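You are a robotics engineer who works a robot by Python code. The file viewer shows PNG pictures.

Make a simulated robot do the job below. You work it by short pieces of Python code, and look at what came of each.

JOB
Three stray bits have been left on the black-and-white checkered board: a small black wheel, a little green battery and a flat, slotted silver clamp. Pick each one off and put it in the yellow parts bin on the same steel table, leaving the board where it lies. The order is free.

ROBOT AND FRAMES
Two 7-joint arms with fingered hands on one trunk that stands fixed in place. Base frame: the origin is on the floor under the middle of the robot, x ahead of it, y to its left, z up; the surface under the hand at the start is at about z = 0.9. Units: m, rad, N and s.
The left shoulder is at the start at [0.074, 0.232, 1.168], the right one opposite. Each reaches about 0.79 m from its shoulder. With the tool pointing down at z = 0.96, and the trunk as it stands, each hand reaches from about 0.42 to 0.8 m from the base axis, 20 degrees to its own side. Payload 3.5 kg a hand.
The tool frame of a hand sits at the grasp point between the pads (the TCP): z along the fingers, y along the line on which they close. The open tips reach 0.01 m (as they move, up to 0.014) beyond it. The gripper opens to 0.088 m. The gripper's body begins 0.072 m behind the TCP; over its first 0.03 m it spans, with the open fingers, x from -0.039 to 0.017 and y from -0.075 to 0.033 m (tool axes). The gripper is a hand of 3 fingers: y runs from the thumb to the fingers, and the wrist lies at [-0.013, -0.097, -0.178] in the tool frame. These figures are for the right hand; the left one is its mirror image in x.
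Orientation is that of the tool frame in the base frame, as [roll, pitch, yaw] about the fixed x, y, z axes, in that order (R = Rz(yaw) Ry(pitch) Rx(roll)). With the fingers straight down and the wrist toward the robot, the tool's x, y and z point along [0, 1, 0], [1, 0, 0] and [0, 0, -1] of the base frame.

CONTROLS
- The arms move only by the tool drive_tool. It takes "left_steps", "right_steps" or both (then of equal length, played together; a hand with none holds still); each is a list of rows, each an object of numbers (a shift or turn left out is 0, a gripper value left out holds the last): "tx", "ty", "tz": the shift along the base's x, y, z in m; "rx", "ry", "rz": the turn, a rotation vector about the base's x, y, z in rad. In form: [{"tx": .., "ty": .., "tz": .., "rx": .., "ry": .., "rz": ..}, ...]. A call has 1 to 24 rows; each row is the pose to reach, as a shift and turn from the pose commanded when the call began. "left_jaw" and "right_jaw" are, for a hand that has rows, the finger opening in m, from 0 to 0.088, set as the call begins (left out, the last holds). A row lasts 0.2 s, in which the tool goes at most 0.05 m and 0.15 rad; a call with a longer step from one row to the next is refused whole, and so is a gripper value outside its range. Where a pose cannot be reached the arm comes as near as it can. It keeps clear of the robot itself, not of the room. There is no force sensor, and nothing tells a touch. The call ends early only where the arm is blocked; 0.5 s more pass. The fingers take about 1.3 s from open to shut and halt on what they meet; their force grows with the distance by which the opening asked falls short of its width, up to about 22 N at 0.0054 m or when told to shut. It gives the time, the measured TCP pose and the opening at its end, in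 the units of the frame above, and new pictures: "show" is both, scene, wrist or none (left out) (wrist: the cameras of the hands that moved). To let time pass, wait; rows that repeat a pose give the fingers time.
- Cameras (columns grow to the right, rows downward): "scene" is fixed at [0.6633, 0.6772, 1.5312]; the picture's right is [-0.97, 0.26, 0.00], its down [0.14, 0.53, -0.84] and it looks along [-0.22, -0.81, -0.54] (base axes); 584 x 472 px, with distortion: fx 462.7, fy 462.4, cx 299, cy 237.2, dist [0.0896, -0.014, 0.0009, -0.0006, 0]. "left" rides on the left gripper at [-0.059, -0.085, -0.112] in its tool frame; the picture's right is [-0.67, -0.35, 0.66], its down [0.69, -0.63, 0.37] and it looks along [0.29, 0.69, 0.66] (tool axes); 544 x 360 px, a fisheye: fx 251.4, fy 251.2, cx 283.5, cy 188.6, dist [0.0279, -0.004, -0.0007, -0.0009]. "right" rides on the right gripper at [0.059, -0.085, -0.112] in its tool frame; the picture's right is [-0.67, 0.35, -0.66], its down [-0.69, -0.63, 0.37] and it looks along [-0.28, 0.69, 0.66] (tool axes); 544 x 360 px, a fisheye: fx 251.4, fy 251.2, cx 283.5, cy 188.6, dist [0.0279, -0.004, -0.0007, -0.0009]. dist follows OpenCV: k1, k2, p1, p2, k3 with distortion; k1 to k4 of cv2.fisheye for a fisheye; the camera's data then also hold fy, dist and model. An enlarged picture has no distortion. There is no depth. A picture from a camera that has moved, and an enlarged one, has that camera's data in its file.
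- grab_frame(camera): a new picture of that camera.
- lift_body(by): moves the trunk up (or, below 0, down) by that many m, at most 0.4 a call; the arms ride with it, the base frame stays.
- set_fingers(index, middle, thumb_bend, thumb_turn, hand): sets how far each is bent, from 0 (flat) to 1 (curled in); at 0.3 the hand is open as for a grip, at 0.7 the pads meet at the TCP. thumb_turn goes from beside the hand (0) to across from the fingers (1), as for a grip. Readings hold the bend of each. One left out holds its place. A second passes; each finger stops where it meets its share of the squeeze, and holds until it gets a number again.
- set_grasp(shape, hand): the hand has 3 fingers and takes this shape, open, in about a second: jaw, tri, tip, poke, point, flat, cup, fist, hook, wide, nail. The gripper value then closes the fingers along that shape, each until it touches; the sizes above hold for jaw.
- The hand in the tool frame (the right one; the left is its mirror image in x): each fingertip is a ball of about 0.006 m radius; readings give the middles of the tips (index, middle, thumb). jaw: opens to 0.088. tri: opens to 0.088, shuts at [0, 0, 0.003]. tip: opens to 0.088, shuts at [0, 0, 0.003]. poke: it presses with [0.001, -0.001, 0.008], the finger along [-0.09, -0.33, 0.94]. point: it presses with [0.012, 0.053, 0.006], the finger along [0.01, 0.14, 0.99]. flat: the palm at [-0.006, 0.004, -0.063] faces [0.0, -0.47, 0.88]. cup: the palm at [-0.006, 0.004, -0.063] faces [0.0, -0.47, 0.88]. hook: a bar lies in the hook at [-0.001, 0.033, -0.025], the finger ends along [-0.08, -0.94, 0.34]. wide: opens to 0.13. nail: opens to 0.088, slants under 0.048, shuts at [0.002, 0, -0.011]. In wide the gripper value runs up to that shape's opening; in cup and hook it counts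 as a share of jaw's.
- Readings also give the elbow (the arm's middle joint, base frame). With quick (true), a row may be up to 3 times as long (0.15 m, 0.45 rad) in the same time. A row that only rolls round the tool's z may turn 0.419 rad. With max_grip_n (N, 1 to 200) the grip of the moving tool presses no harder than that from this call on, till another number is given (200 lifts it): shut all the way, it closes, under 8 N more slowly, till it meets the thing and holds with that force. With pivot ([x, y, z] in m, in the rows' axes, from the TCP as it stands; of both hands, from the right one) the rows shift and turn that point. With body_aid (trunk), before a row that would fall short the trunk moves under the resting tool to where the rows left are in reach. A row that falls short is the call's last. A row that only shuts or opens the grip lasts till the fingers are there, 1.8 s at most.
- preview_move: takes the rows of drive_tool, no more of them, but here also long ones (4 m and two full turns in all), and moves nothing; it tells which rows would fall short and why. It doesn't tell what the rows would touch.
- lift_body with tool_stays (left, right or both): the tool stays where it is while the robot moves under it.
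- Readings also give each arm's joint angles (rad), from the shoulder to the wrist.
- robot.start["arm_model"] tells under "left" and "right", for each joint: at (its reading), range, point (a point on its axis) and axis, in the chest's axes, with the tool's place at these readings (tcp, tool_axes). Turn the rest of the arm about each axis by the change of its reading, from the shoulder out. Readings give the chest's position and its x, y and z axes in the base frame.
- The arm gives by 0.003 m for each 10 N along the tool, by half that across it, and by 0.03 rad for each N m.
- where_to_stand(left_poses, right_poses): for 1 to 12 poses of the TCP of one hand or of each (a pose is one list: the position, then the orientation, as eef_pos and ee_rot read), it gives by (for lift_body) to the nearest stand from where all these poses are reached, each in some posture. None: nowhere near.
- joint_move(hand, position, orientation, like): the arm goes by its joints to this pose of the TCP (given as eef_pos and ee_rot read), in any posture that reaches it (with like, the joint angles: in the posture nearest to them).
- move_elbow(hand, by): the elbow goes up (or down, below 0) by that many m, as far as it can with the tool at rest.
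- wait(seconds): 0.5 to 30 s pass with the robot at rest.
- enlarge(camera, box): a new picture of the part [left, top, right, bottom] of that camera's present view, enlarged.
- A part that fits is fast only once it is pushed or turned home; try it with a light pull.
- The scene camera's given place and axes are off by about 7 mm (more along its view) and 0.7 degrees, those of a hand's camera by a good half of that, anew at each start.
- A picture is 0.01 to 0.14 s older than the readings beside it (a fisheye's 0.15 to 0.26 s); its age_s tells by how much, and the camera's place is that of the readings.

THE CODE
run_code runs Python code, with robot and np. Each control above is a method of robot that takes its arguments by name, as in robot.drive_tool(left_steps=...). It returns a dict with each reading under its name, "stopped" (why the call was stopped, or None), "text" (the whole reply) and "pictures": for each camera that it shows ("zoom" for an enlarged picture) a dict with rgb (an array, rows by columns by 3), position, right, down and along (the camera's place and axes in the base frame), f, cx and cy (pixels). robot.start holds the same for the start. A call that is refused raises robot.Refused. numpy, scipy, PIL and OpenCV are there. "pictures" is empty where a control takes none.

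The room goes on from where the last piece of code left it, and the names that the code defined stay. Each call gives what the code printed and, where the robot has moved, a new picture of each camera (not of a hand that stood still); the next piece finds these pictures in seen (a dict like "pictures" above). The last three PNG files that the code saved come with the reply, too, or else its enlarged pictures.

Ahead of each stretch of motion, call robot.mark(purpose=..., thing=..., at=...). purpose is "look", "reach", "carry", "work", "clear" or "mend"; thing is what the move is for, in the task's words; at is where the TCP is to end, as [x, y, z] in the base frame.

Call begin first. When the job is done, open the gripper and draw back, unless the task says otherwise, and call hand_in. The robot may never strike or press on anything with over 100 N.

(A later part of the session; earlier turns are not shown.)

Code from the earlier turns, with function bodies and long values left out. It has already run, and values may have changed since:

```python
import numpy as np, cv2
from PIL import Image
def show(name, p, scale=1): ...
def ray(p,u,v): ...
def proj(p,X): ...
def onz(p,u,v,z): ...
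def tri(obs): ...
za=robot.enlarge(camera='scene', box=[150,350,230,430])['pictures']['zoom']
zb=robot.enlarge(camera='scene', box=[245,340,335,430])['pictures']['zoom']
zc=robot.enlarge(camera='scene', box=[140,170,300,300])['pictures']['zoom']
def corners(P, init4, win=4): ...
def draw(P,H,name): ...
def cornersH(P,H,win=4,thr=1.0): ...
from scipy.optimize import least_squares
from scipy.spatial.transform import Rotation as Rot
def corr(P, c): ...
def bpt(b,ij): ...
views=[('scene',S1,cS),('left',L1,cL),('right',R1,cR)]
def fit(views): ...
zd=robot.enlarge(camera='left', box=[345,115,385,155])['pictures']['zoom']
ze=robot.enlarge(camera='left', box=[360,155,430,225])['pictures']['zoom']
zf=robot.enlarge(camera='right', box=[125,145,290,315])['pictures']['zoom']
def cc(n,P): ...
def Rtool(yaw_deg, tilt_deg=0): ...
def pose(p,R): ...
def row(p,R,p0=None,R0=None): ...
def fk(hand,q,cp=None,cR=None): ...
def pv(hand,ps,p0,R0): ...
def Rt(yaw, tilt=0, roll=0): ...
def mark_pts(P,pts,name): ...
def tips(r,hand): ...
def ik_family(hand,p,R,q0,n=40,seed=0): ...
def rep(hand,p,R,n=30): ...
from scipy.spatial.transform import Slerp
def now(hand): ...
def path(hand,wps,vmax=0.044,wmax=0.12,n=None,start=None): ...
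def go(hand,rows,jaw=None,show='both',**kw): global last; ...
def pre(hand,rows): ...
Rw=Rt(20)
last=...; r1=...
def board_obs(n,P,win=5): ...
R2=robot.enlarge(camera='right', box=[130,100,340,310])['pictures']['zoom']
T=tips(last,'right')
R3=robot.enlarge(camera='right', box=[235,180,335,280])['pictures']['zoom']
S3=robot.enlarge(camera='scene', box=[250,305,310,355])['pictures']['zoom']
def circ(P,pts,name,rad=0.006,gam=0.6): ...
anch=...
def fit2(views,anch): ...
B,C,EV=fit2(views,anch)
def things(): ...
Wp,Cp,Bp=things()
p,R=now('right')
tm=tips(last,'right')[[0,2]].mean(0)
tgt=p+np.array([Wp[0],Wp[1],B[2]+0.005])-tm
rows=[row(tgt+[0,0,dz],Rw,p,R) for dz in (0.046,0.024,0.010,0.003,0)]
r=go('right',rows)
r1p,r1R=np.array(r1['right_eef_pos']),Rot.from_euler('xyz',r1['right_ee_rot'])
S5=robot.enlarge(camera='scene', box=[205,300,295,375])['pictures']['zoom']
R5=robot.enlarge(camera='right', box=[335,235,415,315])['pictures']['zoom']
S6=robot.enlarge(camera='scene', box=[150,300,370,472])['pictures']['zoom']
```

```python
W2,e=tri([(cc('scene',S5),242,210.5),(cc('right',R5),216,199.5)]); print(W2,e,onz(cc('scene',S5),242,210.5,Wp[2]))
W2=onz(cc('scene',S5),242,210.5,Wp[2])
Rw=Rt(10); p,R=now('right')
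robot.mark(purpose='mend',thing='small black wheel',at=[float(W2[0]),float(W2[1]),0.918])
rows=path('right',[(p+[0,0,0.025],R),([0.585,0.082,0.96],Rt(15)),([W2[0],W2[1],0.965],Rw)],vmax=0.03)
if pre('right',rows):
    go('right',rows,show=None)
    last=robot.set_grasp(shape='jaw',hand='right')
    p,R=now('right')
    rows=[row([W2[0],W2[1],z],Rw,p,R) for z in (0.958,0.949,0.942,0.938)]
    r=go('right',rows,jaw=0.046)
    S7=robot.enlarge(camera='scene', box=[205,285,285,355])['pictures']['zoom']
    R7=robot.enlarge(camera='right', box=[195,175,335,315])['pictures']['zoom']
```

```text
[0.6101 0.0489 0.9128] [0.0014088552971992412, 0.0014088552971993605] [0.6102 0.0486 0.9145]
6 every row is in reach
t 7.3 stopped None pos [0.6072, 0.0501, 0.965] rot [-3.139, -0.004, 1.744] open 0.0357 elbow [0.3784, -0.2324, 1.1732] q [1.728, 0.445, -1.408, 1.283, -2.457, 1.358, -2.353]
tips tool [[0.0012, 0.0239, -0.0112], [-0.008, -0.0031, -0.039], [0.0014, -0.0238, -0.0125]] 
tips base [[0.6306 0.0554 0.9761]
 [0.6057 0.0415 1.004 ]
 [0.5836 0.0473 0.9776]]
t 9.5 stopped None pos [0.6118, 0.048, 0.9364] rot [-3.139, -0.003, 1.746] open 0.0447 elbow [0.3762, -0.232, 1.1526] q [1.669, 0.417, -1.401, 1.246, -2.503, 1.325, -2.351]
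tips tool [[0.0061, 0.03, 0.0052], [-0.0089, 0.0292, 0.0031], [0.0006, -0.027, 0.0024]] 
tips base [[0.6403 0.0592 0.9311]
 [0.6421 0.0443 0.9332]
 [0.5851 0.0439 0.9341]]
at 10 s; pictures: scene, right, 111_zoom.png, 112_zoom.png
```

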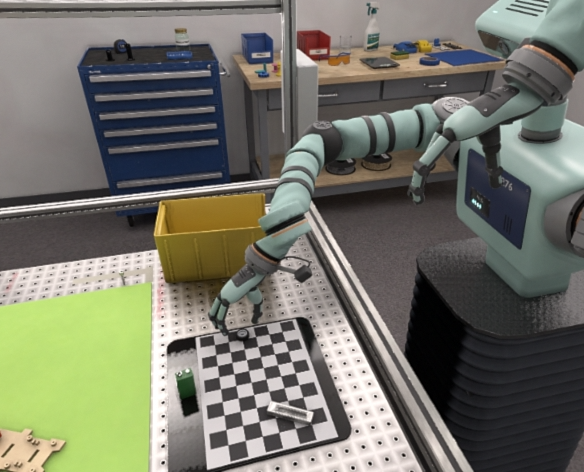

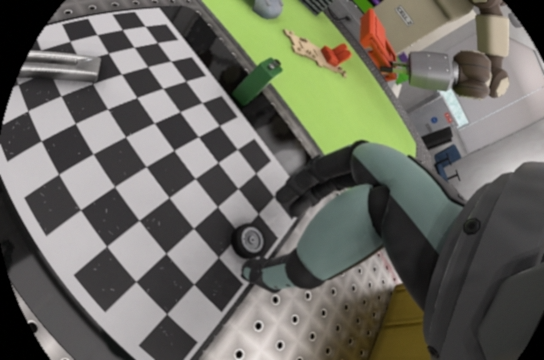

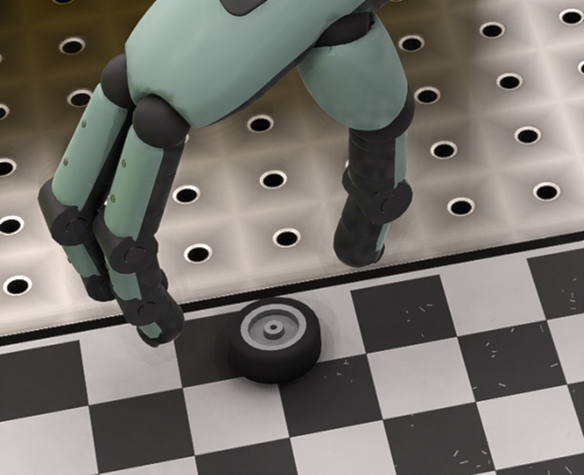

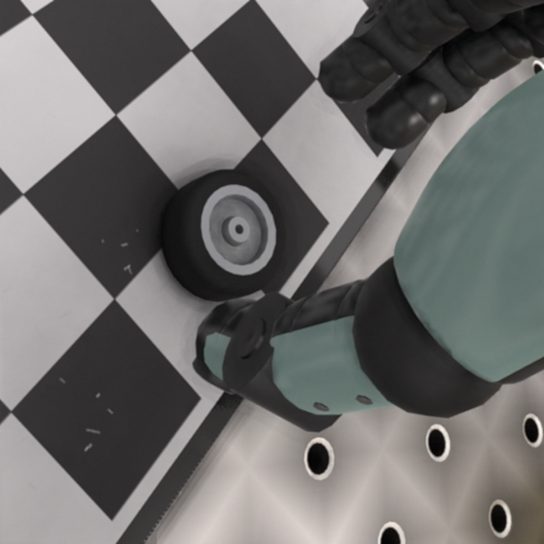

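```python
c7=board_obs('right',R7,8) if False else None
Wq,e=tri([(cc('scene',S7),273.5,327),(cc('right',R7),238.5,229)]); print(Wq,e)
def wheel_overlay(P,c,Rr,h,rr,name):
    im=(255*(P['rgb']/255.)**0.55).astype(np.uint8); im=cv2.resize(im,None,fx=2,fy=2,interpolation=cv2.INTER_CUBIC)
    pts=[]
    for a in np.linspace(0,2*np.pi,60):
        for b in np.linspace(0,np.pi/2,6):
            for z in (B[2]+h-rr+rr*np.sin(b),B[2]+rr-rr*np.sin(b)):
                q=Rr-rr+rr*np.cos(b); pts.append(proj(P,[c[0]+q*np.cos(a),c[1]+q*np.sin(a),z])*2+.5)
    cv2.polylines(im,[cv2.convexHull(np.int32(pts))],True,(255,0,0),1)
    for X in tips(last,'right'):
        u,v=proj(P,X); d=(X-P['position'])@P['along']; cv2.circle(im,(int(2*u),int(2*v)),int(2*0.006*P['f']/d),(0,0,255),1)
    Image.fromarray(im).save(name)
wheel_overlay(cc('right',R7),Wq,0.0123,0.0105,0.003,'a.png'); wheel_overlay(cc('scene',S7),Wq,0.0123,0.0105,0.003,'b.png')
```

```text
[0.6098 0.0485 0.9139] [0.0002511645188611498, 0.0002511645188611344]
at 10 s; pictures: a.png, b.png
```

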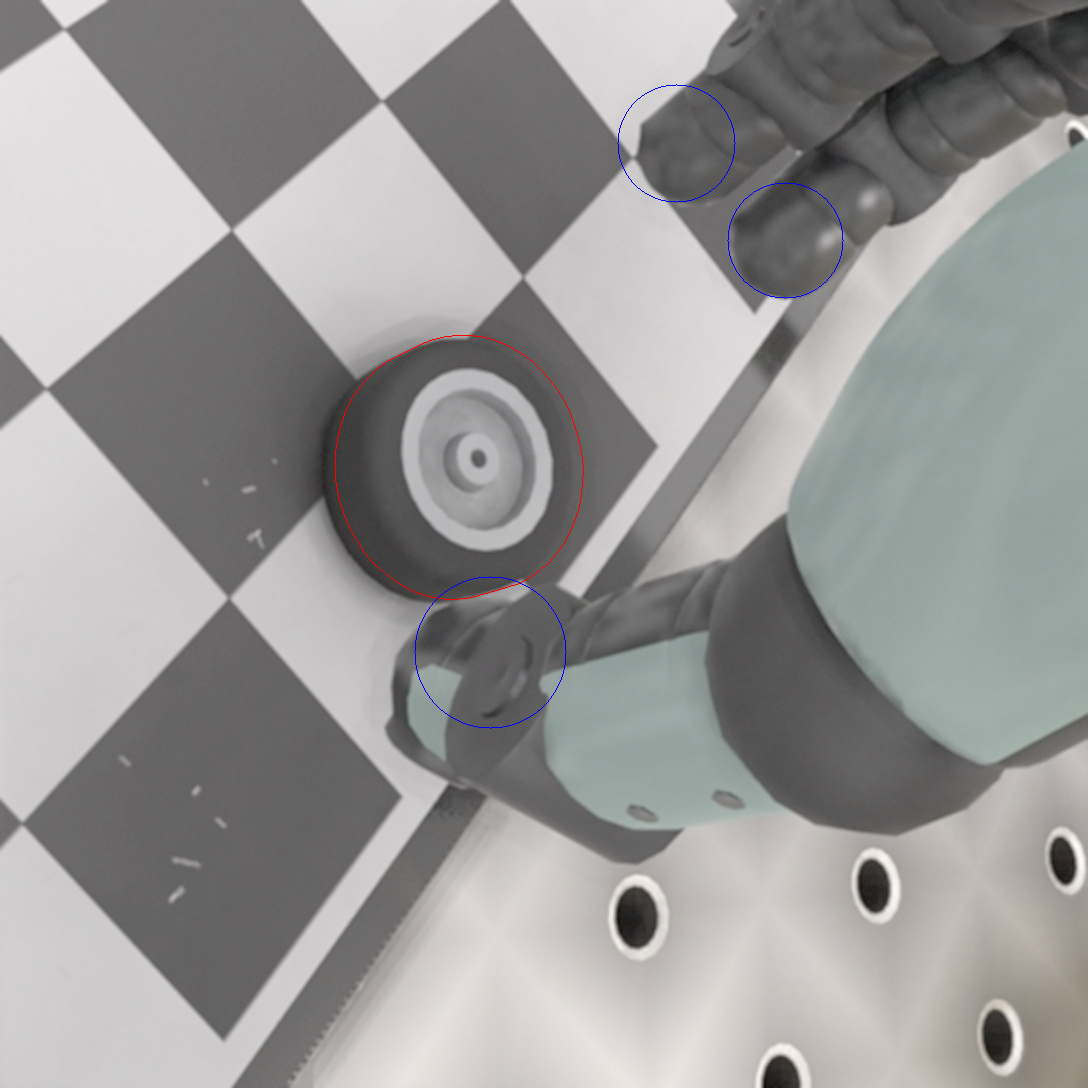

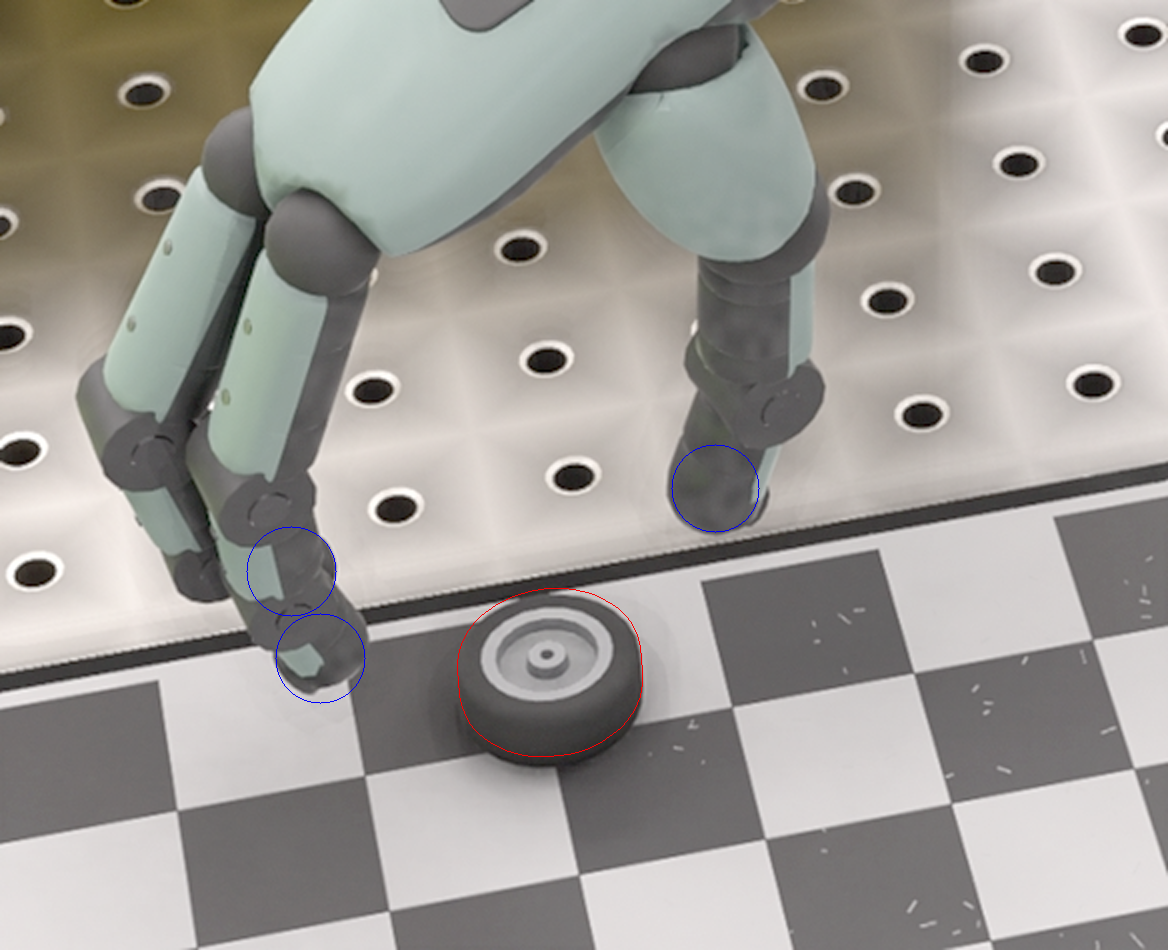

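```python
Rw=Rt(10,1.2,5); p,R=now('right')
ft=np.array(last['right_fingertips']); w=Rw.apply(ft); print(w)
mid=(w[:2].mean(0)+w[2])/2
tgt=np.array([0.610-mid[0],0.0485-mid[1],B[2]+0.0068-w[:,2].min()]); print(tgt)
sl=Slerp([0,1],Rot.concatenate([R,Rw]))
rows=[row(tgt+[0,0,dz],sl(f),p,R) for dz,f in ((0.014,0.5),(0.008,1),(0.004,1),(0.0015,1),(0,1))]
r=go('right',rows)
S8=robot.enlarge(camera='scene', box=[210,300,280,360])['pictures']['zoom']
R8=robot.enlarge(camera='right', box=[215,180,335,300])['pictures']['zoom']
```

```text
[[ 0.0285  0.0117 -0.004 ]
 [ 0.0303 -0.0034 -0.0033]
 [-0.0267 -0.0039 -0.0029]]
[0.6086 0.0484 0.9165]
t 10.9 stopped None pos [0.6085, 0.0487, 0.9177] rot [3.115, -0.083, 1.745] open 0.0457 elbow [0.3739, -0.2484, 1.135] q [1.592, 0.454, -1.379, 1.316, -2.56, 1.243, -2.246]
tips tool [[0.0051, 0.0293, 0.0038], [-0.0089, 0.0292, 0.0031], [0.0004, -0.0299, 0.0028]] 
tips base [[0.6365 0.059  0.9151]
 [0.6388 0.0452 0.9146]
 [0.579  0.0442 0.9142]]
at 11 s; pictures: scene, right, 115_zoom.png, 116_zoom.png
```

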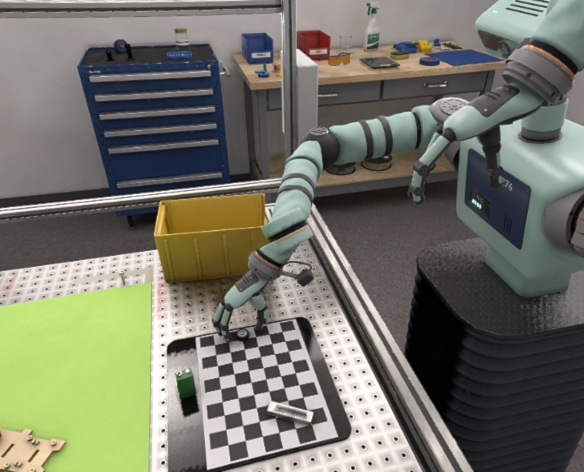

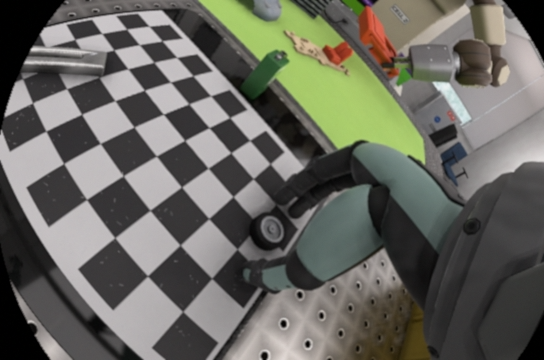

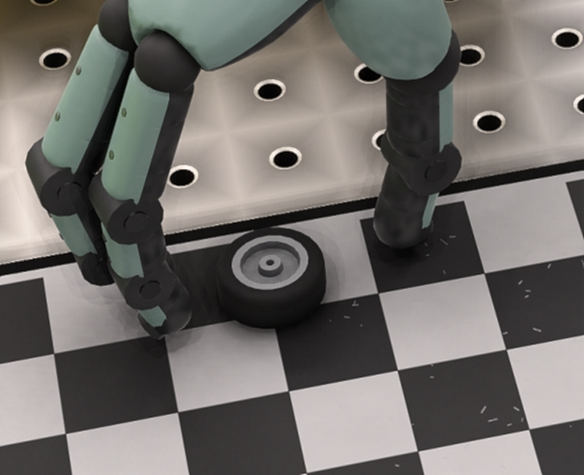

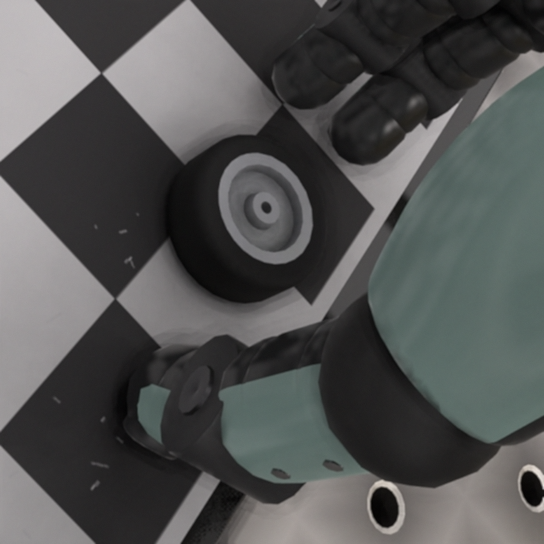

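```python
r=go('right',[dict(tx=0.0012,tz=-0.002),dict(tx=0.0012,tz=-0.0027)],show=None)
if tips(last,'right')[:,2].mean()<0.9138:
    r=go('right',[dict(tz=0.0)],jaw=0.0,max_grip_n=5)
S9=robot.enlarge(camera='scene', box=[210,300,280,360])['pictures']['zoom']
R9=robot.enlarge(camera='right', box=[215,180,335,300])['pictures']['zoom']
```

```text
t 11.4 stopped None pos [0.6094, 0.0477, 0.9154] rot [3.115, -0.084, 1.746] open 0.0459 elbow [0.3749, -0.2479, 1.132] q [1.587, 0.452, -1.379, 1.307, -2.559, 1.236, -2.25]
tips tool [[0.0051, 0.0293, 0.0038], [-0.0089, 0.0292, 0.0031], [0.0004, -0.0299, 0.0028]] 
tips base [[0.6374 0.0581 0.9128]
 [0.6397 0.0443 0.9123]
 [0.5799 0.0432 0.9119]]
t 12.9 stopped None pos [0.6097, 0.0479, 0.9158] rot [3.115, -0.083, 1.746] open 0.0166 elbow [0.3749, -0.2479, 1.132] q [1.588, 0.45, -1.379, 1.306, -2.559, 1.236, -2.25]
tips tool [[0.0054, 0.0135, 0.0037], [-0.0088, 0.0105, 0.0036], [0.0013, -0.0229, 0.0028]] 
tips base [[0.6221 0.0558 0.9129]
 [0.6216 0.0414 0.9118]
 [0.587  0.0455 0.9125]]
at 13 s; pictures: scene, right, 120_zoom.png, 121_zoom.png
```

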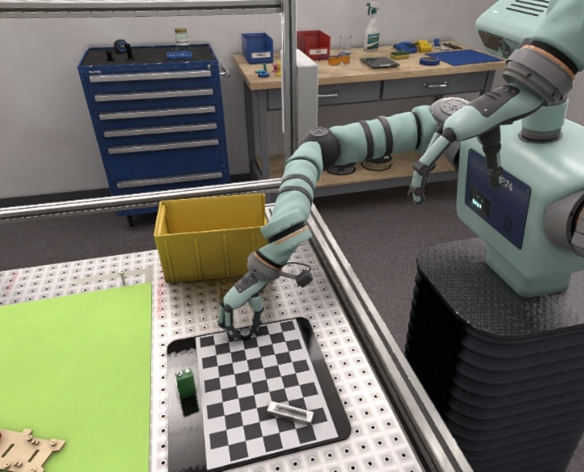

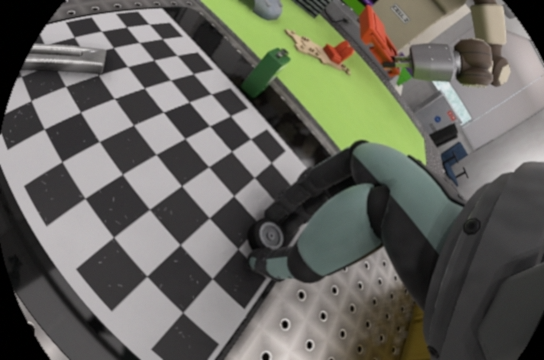

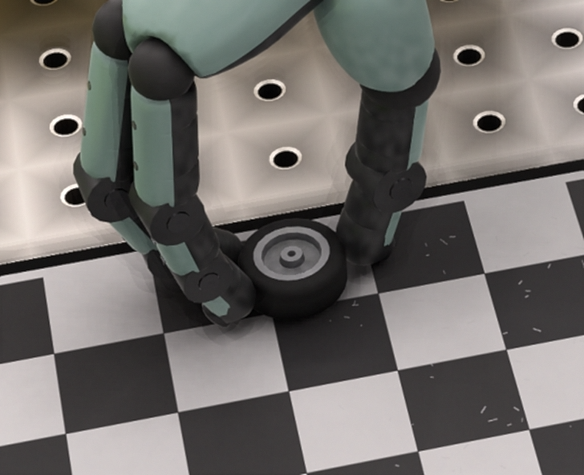

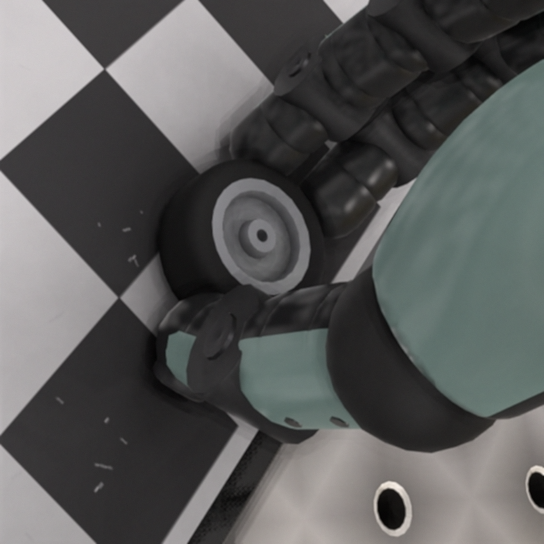

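```python
Cz=cc('scene',zc);F=corr(cc('right',zf),EV[2])
rim=np.array([tri([(Cz,*a),(F,*b)])[0] for a,b in [((53,239),(382,45)),((76,114),(509,188)),((451,86),(325,461)),((474,203),(112,270))]]); print(rim)
bc=rim.mean(0); ax=(rim[0]+rim[1]-rim[2]-rim[3])[:2]; ax/=np.linalg.norm(ax); lat=np.array([-ax[1],ax[0]])
print(bc,np.degrees(np.arctan2(ax[1],ax[0])),(rim[:,:2]-bc[:2])@ax,(rim[:,:2]-bc[:2])@lat)
def binxy(a,l): return bc[:2]+a*ax+l*lat
wall=[]
for z in np.arange(0.9,1.0251,0.004):
    for a in np.arange(-0.117,0.1171,0.004):
        for l in (-0.070,0.070): wall.append([*binxy(a,l),z])
    for l in np.arange(-0.07,0.0701,0.004):
        wall.append([*binxy(0.107,l),z])
        if z<0.972: wall.append([*binxy(-0.11,l),z])
from scipy.spatial import cKDTree
WT=cKDTree(np.array(wall))
def hand_spheres(hand):
    s=1 if hand=='right' else -1; L=[]
    ax7=np.array([0,-0.603,-0.798]); wr=np.array([-0.013*s,-0.097,-0.178])
    for d,rad in ((0,0.045),(0.02,0.043),(0.04,0.04),(0.055,0.037)): L.append(('wrist',wr-ax7*d,rad))
    e1=np.array([1.,0,0]); e2=np.cross(ax7,e1)
    for a in np.linspace(0,2*np.pi,24): L.append(('flange',wr-ax7*0.083+0.031*(np.cos(a)*e1+np.sin(a)*e2),0.008))
    lens=np.array([0.059*s,-0.085,-0.112]); al=np.array([-0.28*s,0.69,0.66])
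    L.append(('cam',lens-0.02*al,0.022))
    for f in (0.3,0.6): L.append(('bracket',(lens-0.02*al)*f+(wr-ax7*0.075)*(1-f),0.01))
    for y in (-0.04,-0.02,0,0.02): L.append(('palm',np.array([-0.008*s,y,-0.075]),0.026))
    for z in (-0.05,-0.025,0):
        for y in (-0.04,0.045): L.append(('finger',np.array([-0.002*s,y,z]),0.018))
    return L
def clear(hand,p,R,elbow=None):
    out={}
    for n,c,rad in hand_spheres(hand):
        d=WT.query(np.array(p)+R.apply(c))[0]-rad; out[n]=min(out.get(n,9),round(float(d),3))
    if elbow is not None:
        w=np.array(p)+R.apply([-0.013*(1 if hand=='right' else -1),-0.097,-0.178])
        out['forearm']=round(float(min(WT.query(w+(np.array(elbow)-w)*f)[0] for f in np.linspace(0,1,30))-0.045),3)
    return out
for a in (0.03,0.05):
  for l in (-0.005,0.005):
    for yaw in (-5,5):
        p=[*binxy(a,l),0.916]; print(a,l,yaw,np.round(p,3),clear('right',p,Rt(yaw,1.2,5),[0.36,-0.33,1.13]))
robot.mark(purpose='carry',thing='small black wheel',at=[0.675,-0.217,0.917])
r=go('right',[dict(tz=z) for z in (0.005,0.013,0.024,0.04)])
R10=robot.enlarge(camera='right', box=[215,180,335,300])['pictures']['zoom']
```

```text
[[ 0.7466 -0.1539  1.0232]
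 [ 0.733  -0.2989  1.0231]
 [ 0.5025 -0.2761  1.0236]
 [ 0.5169 -0.1313  1.024 ]]
[ 0.6247 -0.2151  1.0235] -5.640306710081794 [ 0.1152  0.116  -0.1156 -0.1156] [ 0.0728 -0.0728 -0.0727  0.0727]
0.03 -0.005 -5 [ 0.654 -0.223  0.916] {'wrist': 0.009, 'flange': 0.003, 'cam': 0.008, 'bracket': 0.045, 'palm': 0.024, 'finger': 0.014, 'forearm': 0.029}
0.03 -0.005 5 [ 0.654 -0.223  0.916] {'wrist': -0.0, 'flange': -0.005, 'cam': 0.024, 'bracket': 0.043, 'palm': 0.017, 'finger': 0.014, 'forearm': 0.024}
0.03 0.005 -5 [ 0.655 -0.213  0.916] {'wrist': 0.018, 'flange': 0.013, 'cam': 0.002, 'bracket': 0.036, 'palm': 0.032, 'finger': 0.014, 'forearm': 0.032}
0.03 0.005 5 [ 0.655 -0.213  0.916] {'wrist': 0.008, 'flange': 0.005, 'cam': 0.015, 'bracket': 0.05, 'palm': 0.027, 'finger': 0.014, 'forearm': 0.027}
0.05 -0.005 -5 [ 0.674 -0.225  0.916] {'wrist': 0.009, 'flange': 0.003, 'cam': 0.008, 'bracket': 0.045, 'palm': 0.012, 'finger': -0.006, 'forearm': 0.029}
0.05 -0.005 5 [ 0.674 -0.225  0.916] {'wrist': -0.0, 'flange': -0.005, 'cam': 0.024, 'bracket': 0.043, 'palm': 0.01, 'finger': -0.006, 'forearm': 0.024}
0.05 0.005 -5 [ 0.675 -0.215  0.916] {'wrist': 0.018, 'flange': 0.013, 'cam': 0.002, 'bracket': 0.036, 'palm': 0.012, 'finger': -0.006, 'forearm': 0.032}
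0.05 0.005 5 [ 0.675 -0.215  0.916] {'wrist': 0.008, 'flange': 0.005, 'cam': 0.015, 'bracket': 0.05, 'palm': 0.01, 'finger': -0.005, 'forearm': 0.027}
t 14.1 stopped None pos [0.6089, 0.049, 0.9554] rot [3.115, -0.083, 1.746] open 0.0148 elbow [0.3735, -0.2487, 1.1536] q [1.658, 0.482, -1.367, 1.335, -2.503, 1.285, -2.283]
tips tool [[0.0057, 0.0109, 0.0034], [-0.0091, 0.0117, 0.0034], [-0.0012, -0.021, 0.0028]] 
tips base [[0.6187 0.0568 0.9528]
 [0.622  0.0424 0.9516]
 [0.5885 0.0445 0.952 ]]
at 14 s; pictures: scene, right, 124_zoom.png
```

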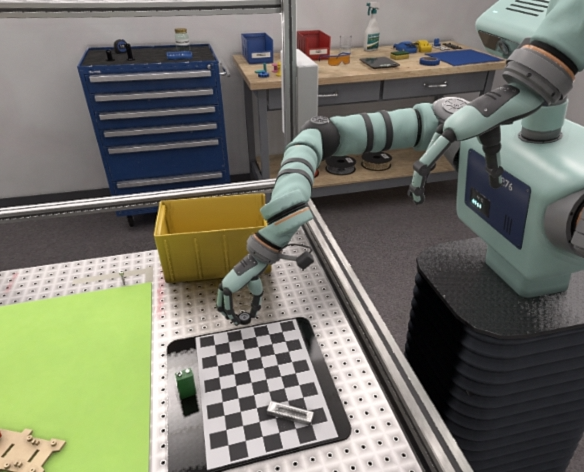

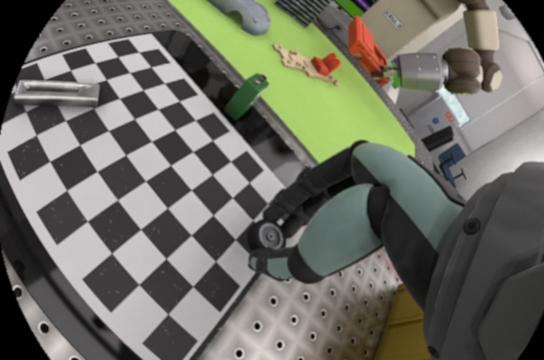

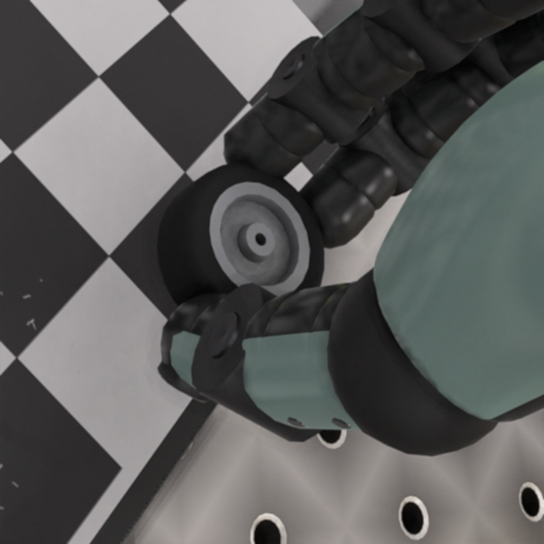

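```python
def minclear(hand,p,R,elbow=None):
    return min(min(clear(hand,np.array(p)+[0,0,dz],R,elbow).values()) for dz in (0,0.015,0.04))
res=[]
for l in (0,0.005,0.01,0.015):
    for yaw in (-5,0,5,10):
        for tilt in (-4,0):
            for roll in (-3,0,3):
                res.append((minclear('right',[*binxy(0.03,l),0.916],Rt(yaw,tilt,roll)),l,yaw,tilt,roll))
res.sort(reverse=True); print(res[:8])
_,l,yaw,tilt,roll=[x for x in res if x[4]>=0][0]; Rb=Rt(yaw,tilt,roll); xy=binxy(0.03,l); print(xy,yaw,tilt,roll,clear('right',[*xy,0.916],Rb,[0.36,-0.33,1.13]))
p,R=now('right')
rows=path('right',[([0.613,0.02,1.02],R),([0.628,-0.07,1.068],Rt(7,0,3)),([0.645,-0.17,1.07],Rb),([xy[0],xy[1],1.03],Rb)],vmax=0.035)
if pre('right',rows+[row([*xy,0.916],Rb,p,R)]):
    robot.mark(purpose='carry',thing='small black wheel',at=[float(xy[0]),float(xy[1]),0.916])
    r=go('right',rows)
```

```text
[(0.012, 0.005, 10, -4, 0), (0.011, 0.015, 10, 0, 3), (0.011, 0.015, 10, -4, 3), (0.011, 0.01, 10, 0, 3), (0.011, 0.01, 10, -4, 3), (0.011, 0.01, 5, -4, 3), (0.011, 0.005, 10, 0, 0), (0.011, 0.005, 5, -4, 3)]
[ 0.6551 -0.213 ] 10 -4 0 {'wrist': 0.02, 'flange': 0.014, 'cam': 0.014, 'bracket': 0.046, 'palm': 0.025, 'finger': 0.012, 'forearm': 0.039}
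12 every row is in reach
t 17.2 stopped None pos [0.6564, -0.2155, 1.0307] rot [-3.066, -0.005, 1.745] open 0.0151 elbow [0.3292, -0.3919, 1.2045] q [1.635, 1.004, -1.276, 1.3, -2.098, 1.312, -2.972]
tips tool [[0.0053, 0.0113, 0.0034], [-0.0091, 0.0117, 0.0034], [-0.0005, -0.0205, 0.0033]] 
tips base [[ 0.6663 -0.2084  1.0265]
 [ 0.6692 -0.2225  1.0264]
 [ 0.6361 -0.2196  1.029 ]]
at 17 s; pictures: scene, right
```

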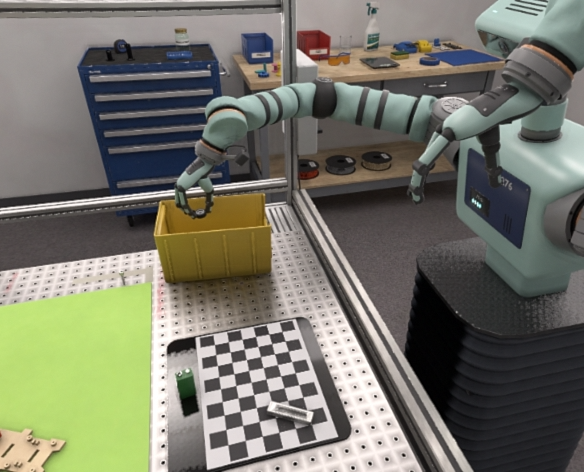

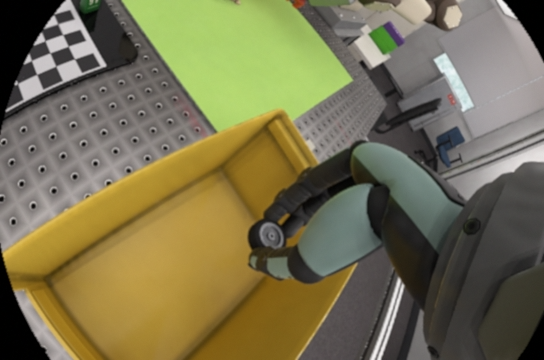

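```python
Rfull=seen['right']
S10=robot.enlarge(camera='scene', box=[235,60,385,230])['pictures']['zoom']
R11=robot.enlarge(camera='right', box=[120,90,330,290])['pictures']['zoom']
Lfull=robot.grab_frame(camera='left')['pictures']['left']
show('a.png',S10,2); show('b.png',R11,1); show('c.png',Lfull,2)
```

```text
at 17 s; pictures: a.png, b.png, c.png
```

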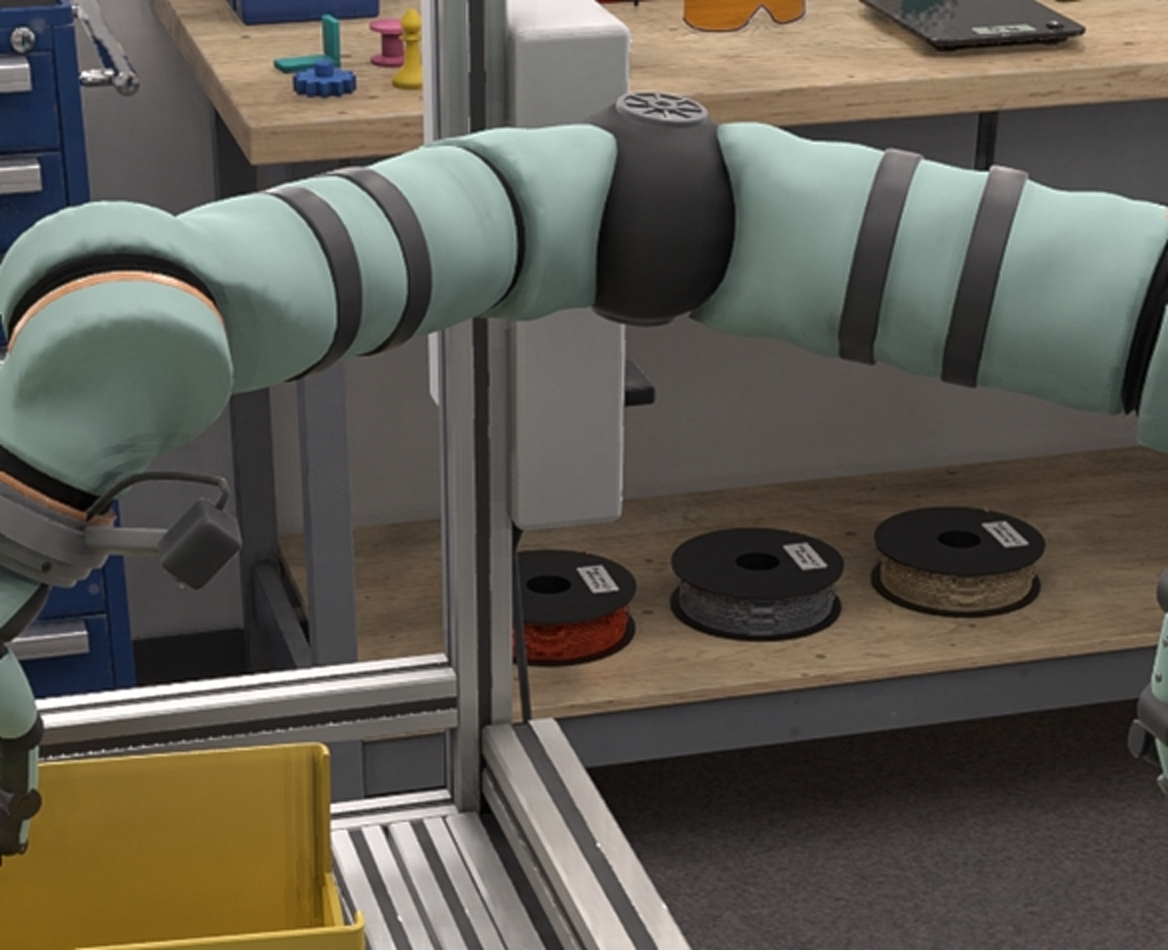

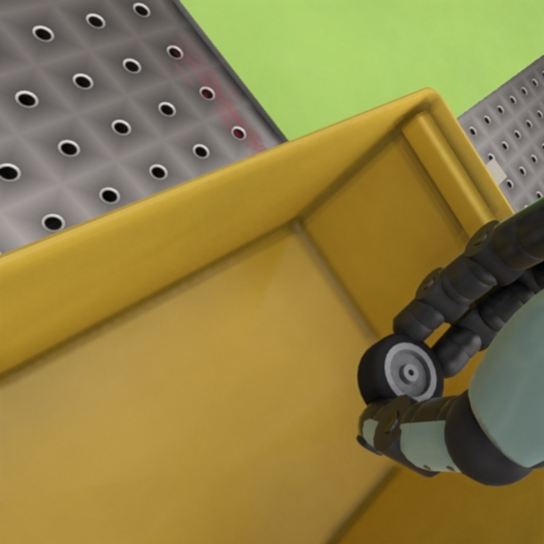

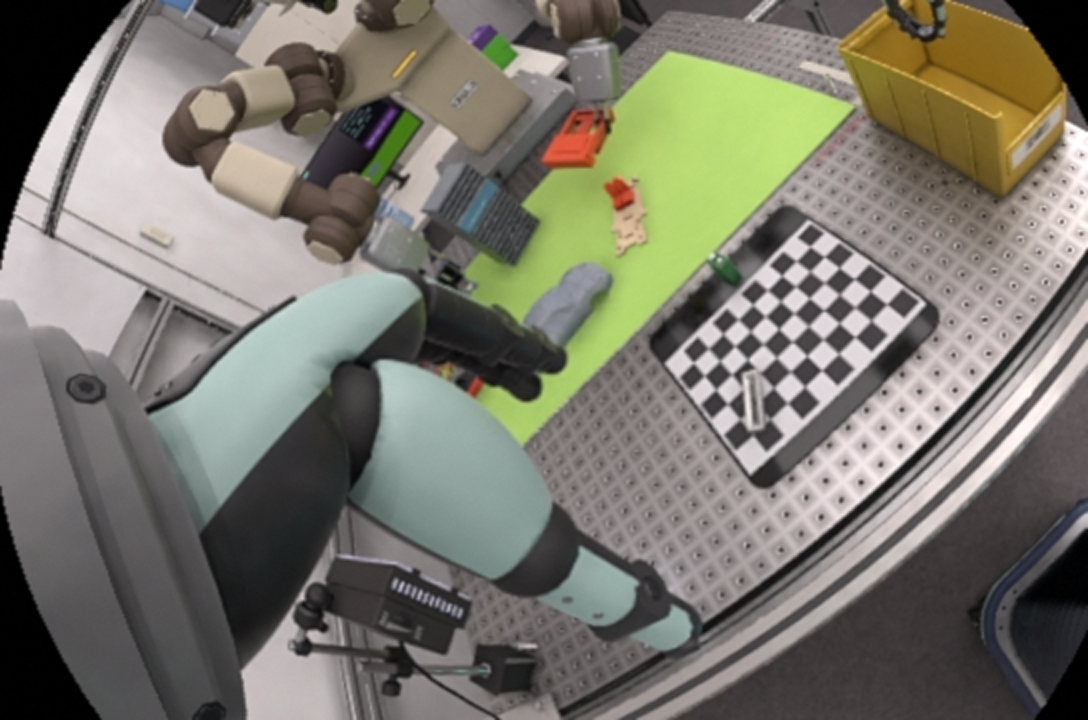

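```python
Lc=cc('left',Lfull); Sx=cc('scene',S10)
for z in (0.8,0.85,0.88,0.9,0.93):
    print(z,'scene rail end',onz(Sx,484/2,728/2,z),onz(Sx,552/2,719/2,z),'left: rail top edges',[onz(Lc,u/2,v/2,z)[0].round(3) for u,v in [(900,492),(900,510),(900,525),(900,548),(900,565)]],'post foot',onz(Sx,470/2,812/2,z))
print('floor corner',tri([(F,316,115),(cc('right',R11),297,223)]),'rim',tri([(F,382,45),(cc('right',R11),432,88)]))
R0=cc('right',robot.start['pictures']['right'])
show('a.png',robot.start['pictures']['right'],2)
print(robot.preview_move(right_steps=[row([*xy,z],Rb,*now('right')) for z in (0.98,0.95,0.92)])['text'])
```

```text
0.8 scene rail end [ 0.3335 -0.6948  0.8   ] [ 0.2908 -0.6957  0.8   ] left: rail top edges [np.float64(0.409), np.float64(0.393), np.float64(0.381), np.float64(0.361), np.float64(0.346)] post foot [ 0.3661 -0.5959  0.8   ]
0.85 scene rail end [ 0.3563 -0.6003  0.85  ] [ 0.3165 -0.6011  0.85  ] left: rail top edges [np.float64(0.399), np.float64(0.385), np.float64(0.373), np.float64(0.355), np.float64(0.342)] post foot [ 0.3866 -0.5083  0.85  ]
0.88 scene rail end [ 0.3699 -0.5436  0.88  ] [ 0.332  -0.5444  0.88  ] left: rail top edges [np.float64(0.393), np.float64(0.38), np.float64(0.369), np.float64(0.352), np.float64(0.339)] post foot [ 0.399  -0.4556  0.88  ]
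0.9 scene rail end [ 0.379  -0.5058  0.9   ] [ 0.3423 -0.5066  0.9   ] left: rail top edges [np.float64(0.389), np.float64(0.376), np.float64(0.366), np.float64(0.349), np.float64(0.337)] post foot [ 0.4072 -0.4206  0.9   ]
0.93 scene rail end [ 0.3927 -0.4491  0.93  ] [ 0.3577 -0.4498  0.93  ] left: rail top edges [np.float64(0.383), np.float64(0.371), np.float64(0.361), np.float64(0.346), np.float64(0.334)] post foot [ 0.4195 -0.368   0.93  ]
floor corner (array([ 0.7272, -0.1598,  0.927 ]), [0.0012502638230943801, 0.0012502638230944153]) rim (array([ 0.7425, -0.1529,  1.0265]), [0.0007359211927424836, 0.0007359211927425376])
every row is in reach
right fingertips at the last pose, as now bent (base frame): [[0.664, -0.206, 0.914], [0.667, -0.22, 0.915], [0.635, -0.217, 0.917]]
at 17 s; pictures: scene, a.png
```

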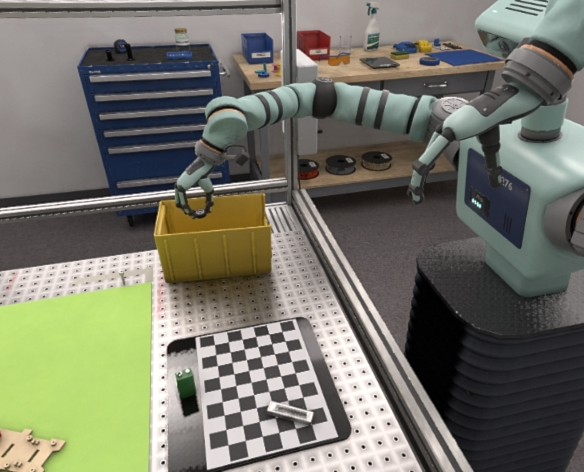

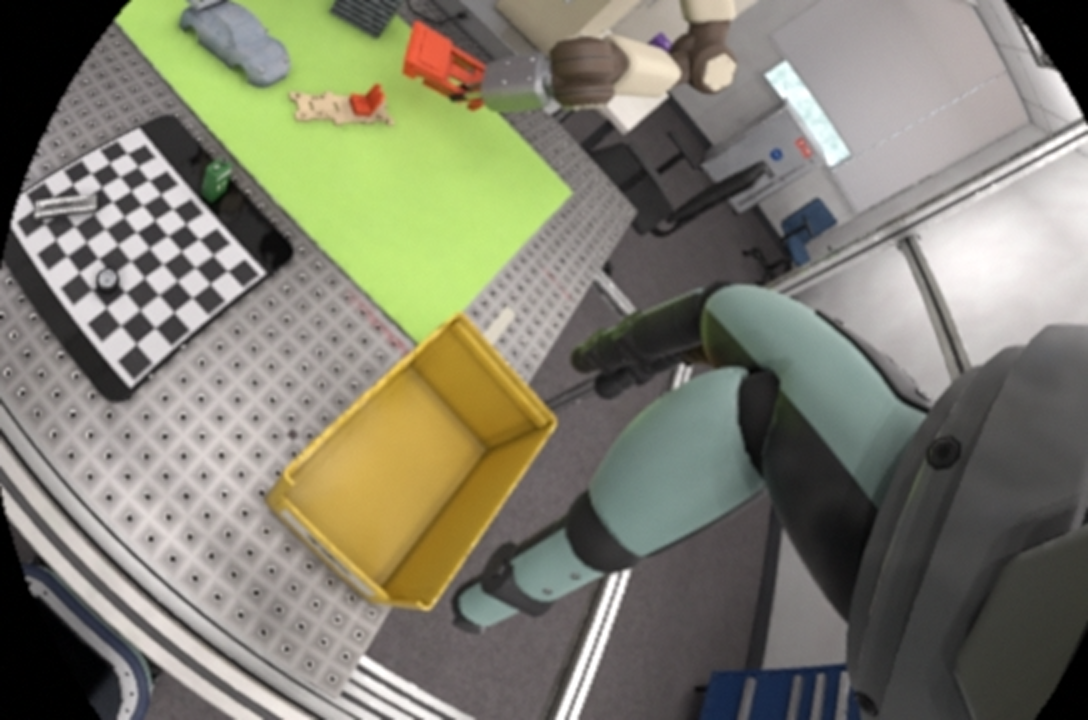

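```python
L3=robot.enlarge(camera='left', box=[440,10,500,60])['pictures']['zoom']
Rc=cc('right',Rfull)
for z in (0.902,0.91,0.927):
    pts=[onz(F,316,115,z),onz(F,417,226,z),onz(cc('right',R11),297,223,z),onz(cc('right',R11),0,382,z),onz(cc('right',R11),333,543,z),onz(Rc,47,281,z)]
    print(z,[(round(float((q[:2]-bc[:2])@ax),3),round(float((q[:2]-bc[:2])@lat),3)) for q in pts])
mark_pts(cc('left',L3),[onz(F,417,226,z) for z in (0.89,0.902,0.914,0.926)],'a.png')
```

```text
0.902 [(0.115, 0.065), (0.113, -0.067), (0.112, 0.068), (-0.032, 0.068), (0.03, -0.069), (-0.111, 0.066)]
0.91 [(0.11, 0.065), (0.108, -0.065), (0.107, 0.067), (-0.033, 0.067), (0.027, -0.066), (-0.109, 0.065)]
0.927 [(0.098, 0.065), (0.096, -0.06), (0.095, 0.065), (-0.035, 0.065), (0.02, -0.058), (-0.106, 0.063)]
at 17 s; pictures: a.png
```

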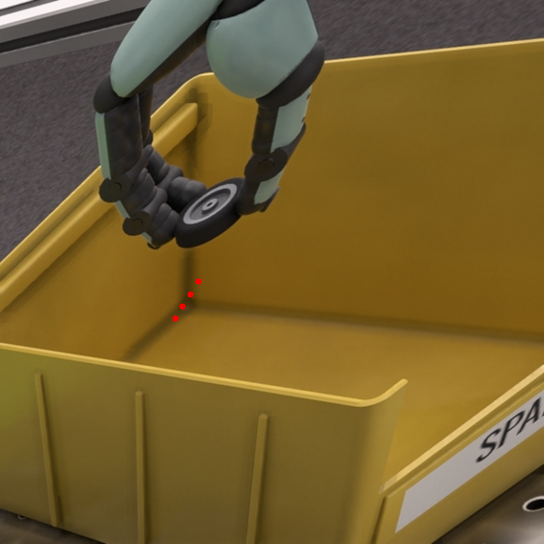

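```python
rows=path('right',[([xy[0],xy[1]+0.001,0.96],Rb),([xy[0],xy[1]+0.001,0.9175],Rb)],vmax=0.026)
r=go('right',rows)
print(clear('right',*now('right'),last['right_elbow']))
S11=robot.enlarge(camera='scene', box=[140,150,300,300])['pictures']['zoom']
R12=robot.enlarge(camera='right', box=[215,180,335,300])['pictures']['zoom']
```

```text
t 18.8 stopped None pos [0.655, -0.21, 0.9156] rot [-3.073, 0.0, 1.745] open 0.0151 elbow [0.3307, -0.3909, 1.1425] q [1.443, 0.935, -1.309, 1.318, -2.206, 1.096, -2.798]
tips tool [[0.0053, 0.0113, 0.0034], [-0.0091, 0.0117, 0.0034], [-0.0005, -0.0205, 0.0033]] 
tips base [[ 0.665  -0.2029  0.9114]
 [ 0.6678 -0.217   0.9114]
 [ 0.6347 -0.2141  0.9137]]
{'wrist': 0.022, 'flange': 0.017, 'cam': 0.011, 'bracket': 0.043, 'palm': 0.025, 'finger': 0.012, 'forearm': 0.039}
at 19 s; pictures: scene, right, 136_zoom.png, 137_zoom.png
```

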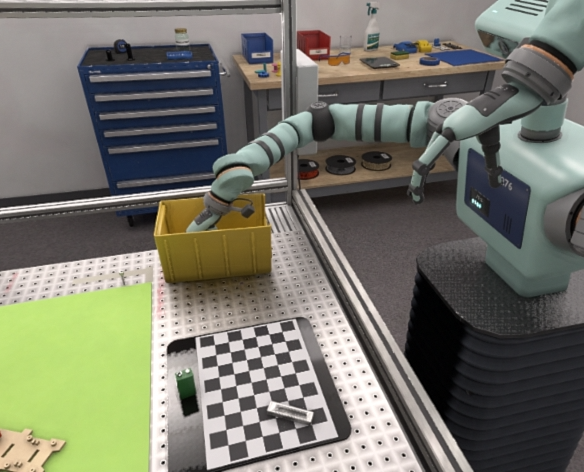

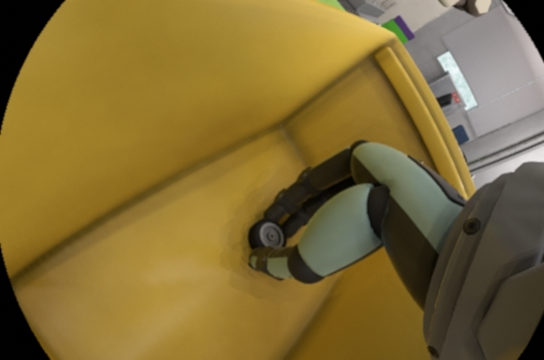

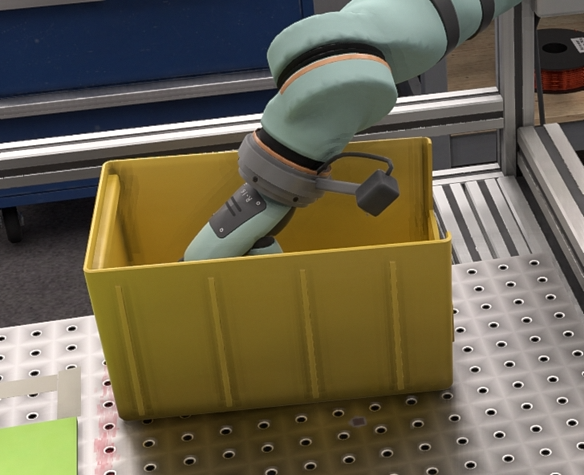

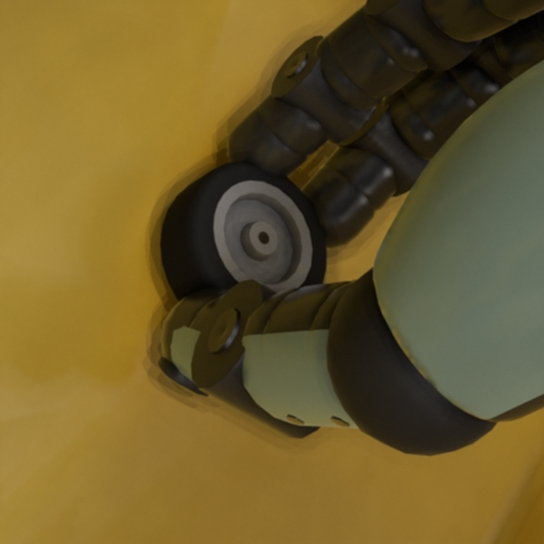

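```python
p,R=now('right')
park=[0.43,-0.31,1.27]
rows=[dict(tz=0.0)]+path('right',[(p+[0,0,0.05],R),(p+[0,-0.002,0.125],Rt(5,-2,0)),([0.57,-0.25,1.16],Rt(-10,0,0)),(park,Rt(-25,0,0))])
if pre('right',rows):
    for q in ik_family('right',np.array(park),Rt(-25),last['right_joint angles'],14): print(q.round(2),fk('right',q)[2][3])
    robot.mark(purpose='clear',thing='small black wheel',at=park)
    r=go('right',rows,jaw=0.038)
```

```text
13 every row is in reach
[ 2.14  1.57 -1.16  1.91 -2.43  2.37 -2.84] [ 0.1812 -0.4772  1.3067]
[ 2.75  1.58 -1.93  1.91 -2.11  2.01 -2.64] [ 0.1397 -0.4667  1.3485]
[ 2.68  1.59 -1.84  1.91 -2.14  2.05 -2.66] [ 0.1446 -0.4688  1.3434]
[ 1.96  1.53 -0.93  1.9  -2.59  2.53 -2.96] [ 0.1972 -0.4774  1.2917]
[ 2.    1.54 -0.98  1.91 -2.55  2.49 -2.93] [ 0.1935 -0.4775  1.2951]
[ 1.92  1.52 -0.87  1.9  -2.65  2.57 -3.  ] [ 0.2016 -0.4771  1.2876]
[ 2.76  1.58 -1.93  1.91 -2.11  2.01 -2.64] [ 0.1395 -0.4667  1.3487]
t 22.7 stopped None pos [0.4326, -0.3134, 1.2716] rot [3.141, -0.004, 1.133] open 0.0389 elbow [0.1704, -0.4761, 1.3201] q [2.293, 1.595, -1.368, 1.909, -2.328, 2.243, -2.768]
tips tool [[0.0047, 0.025, 0.0034], [-0.0107, 0.0252, 0.0028], [-0.0001, -0.0268, 0.0021]] 
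tips base [[ 0.4572 -0.3197  1.2682]
 [ 0.4509 -0.3338  1.2688]
 [ 0.4083 -0.3021  1.2695]]
at 23 s; pictures: scene, right
```

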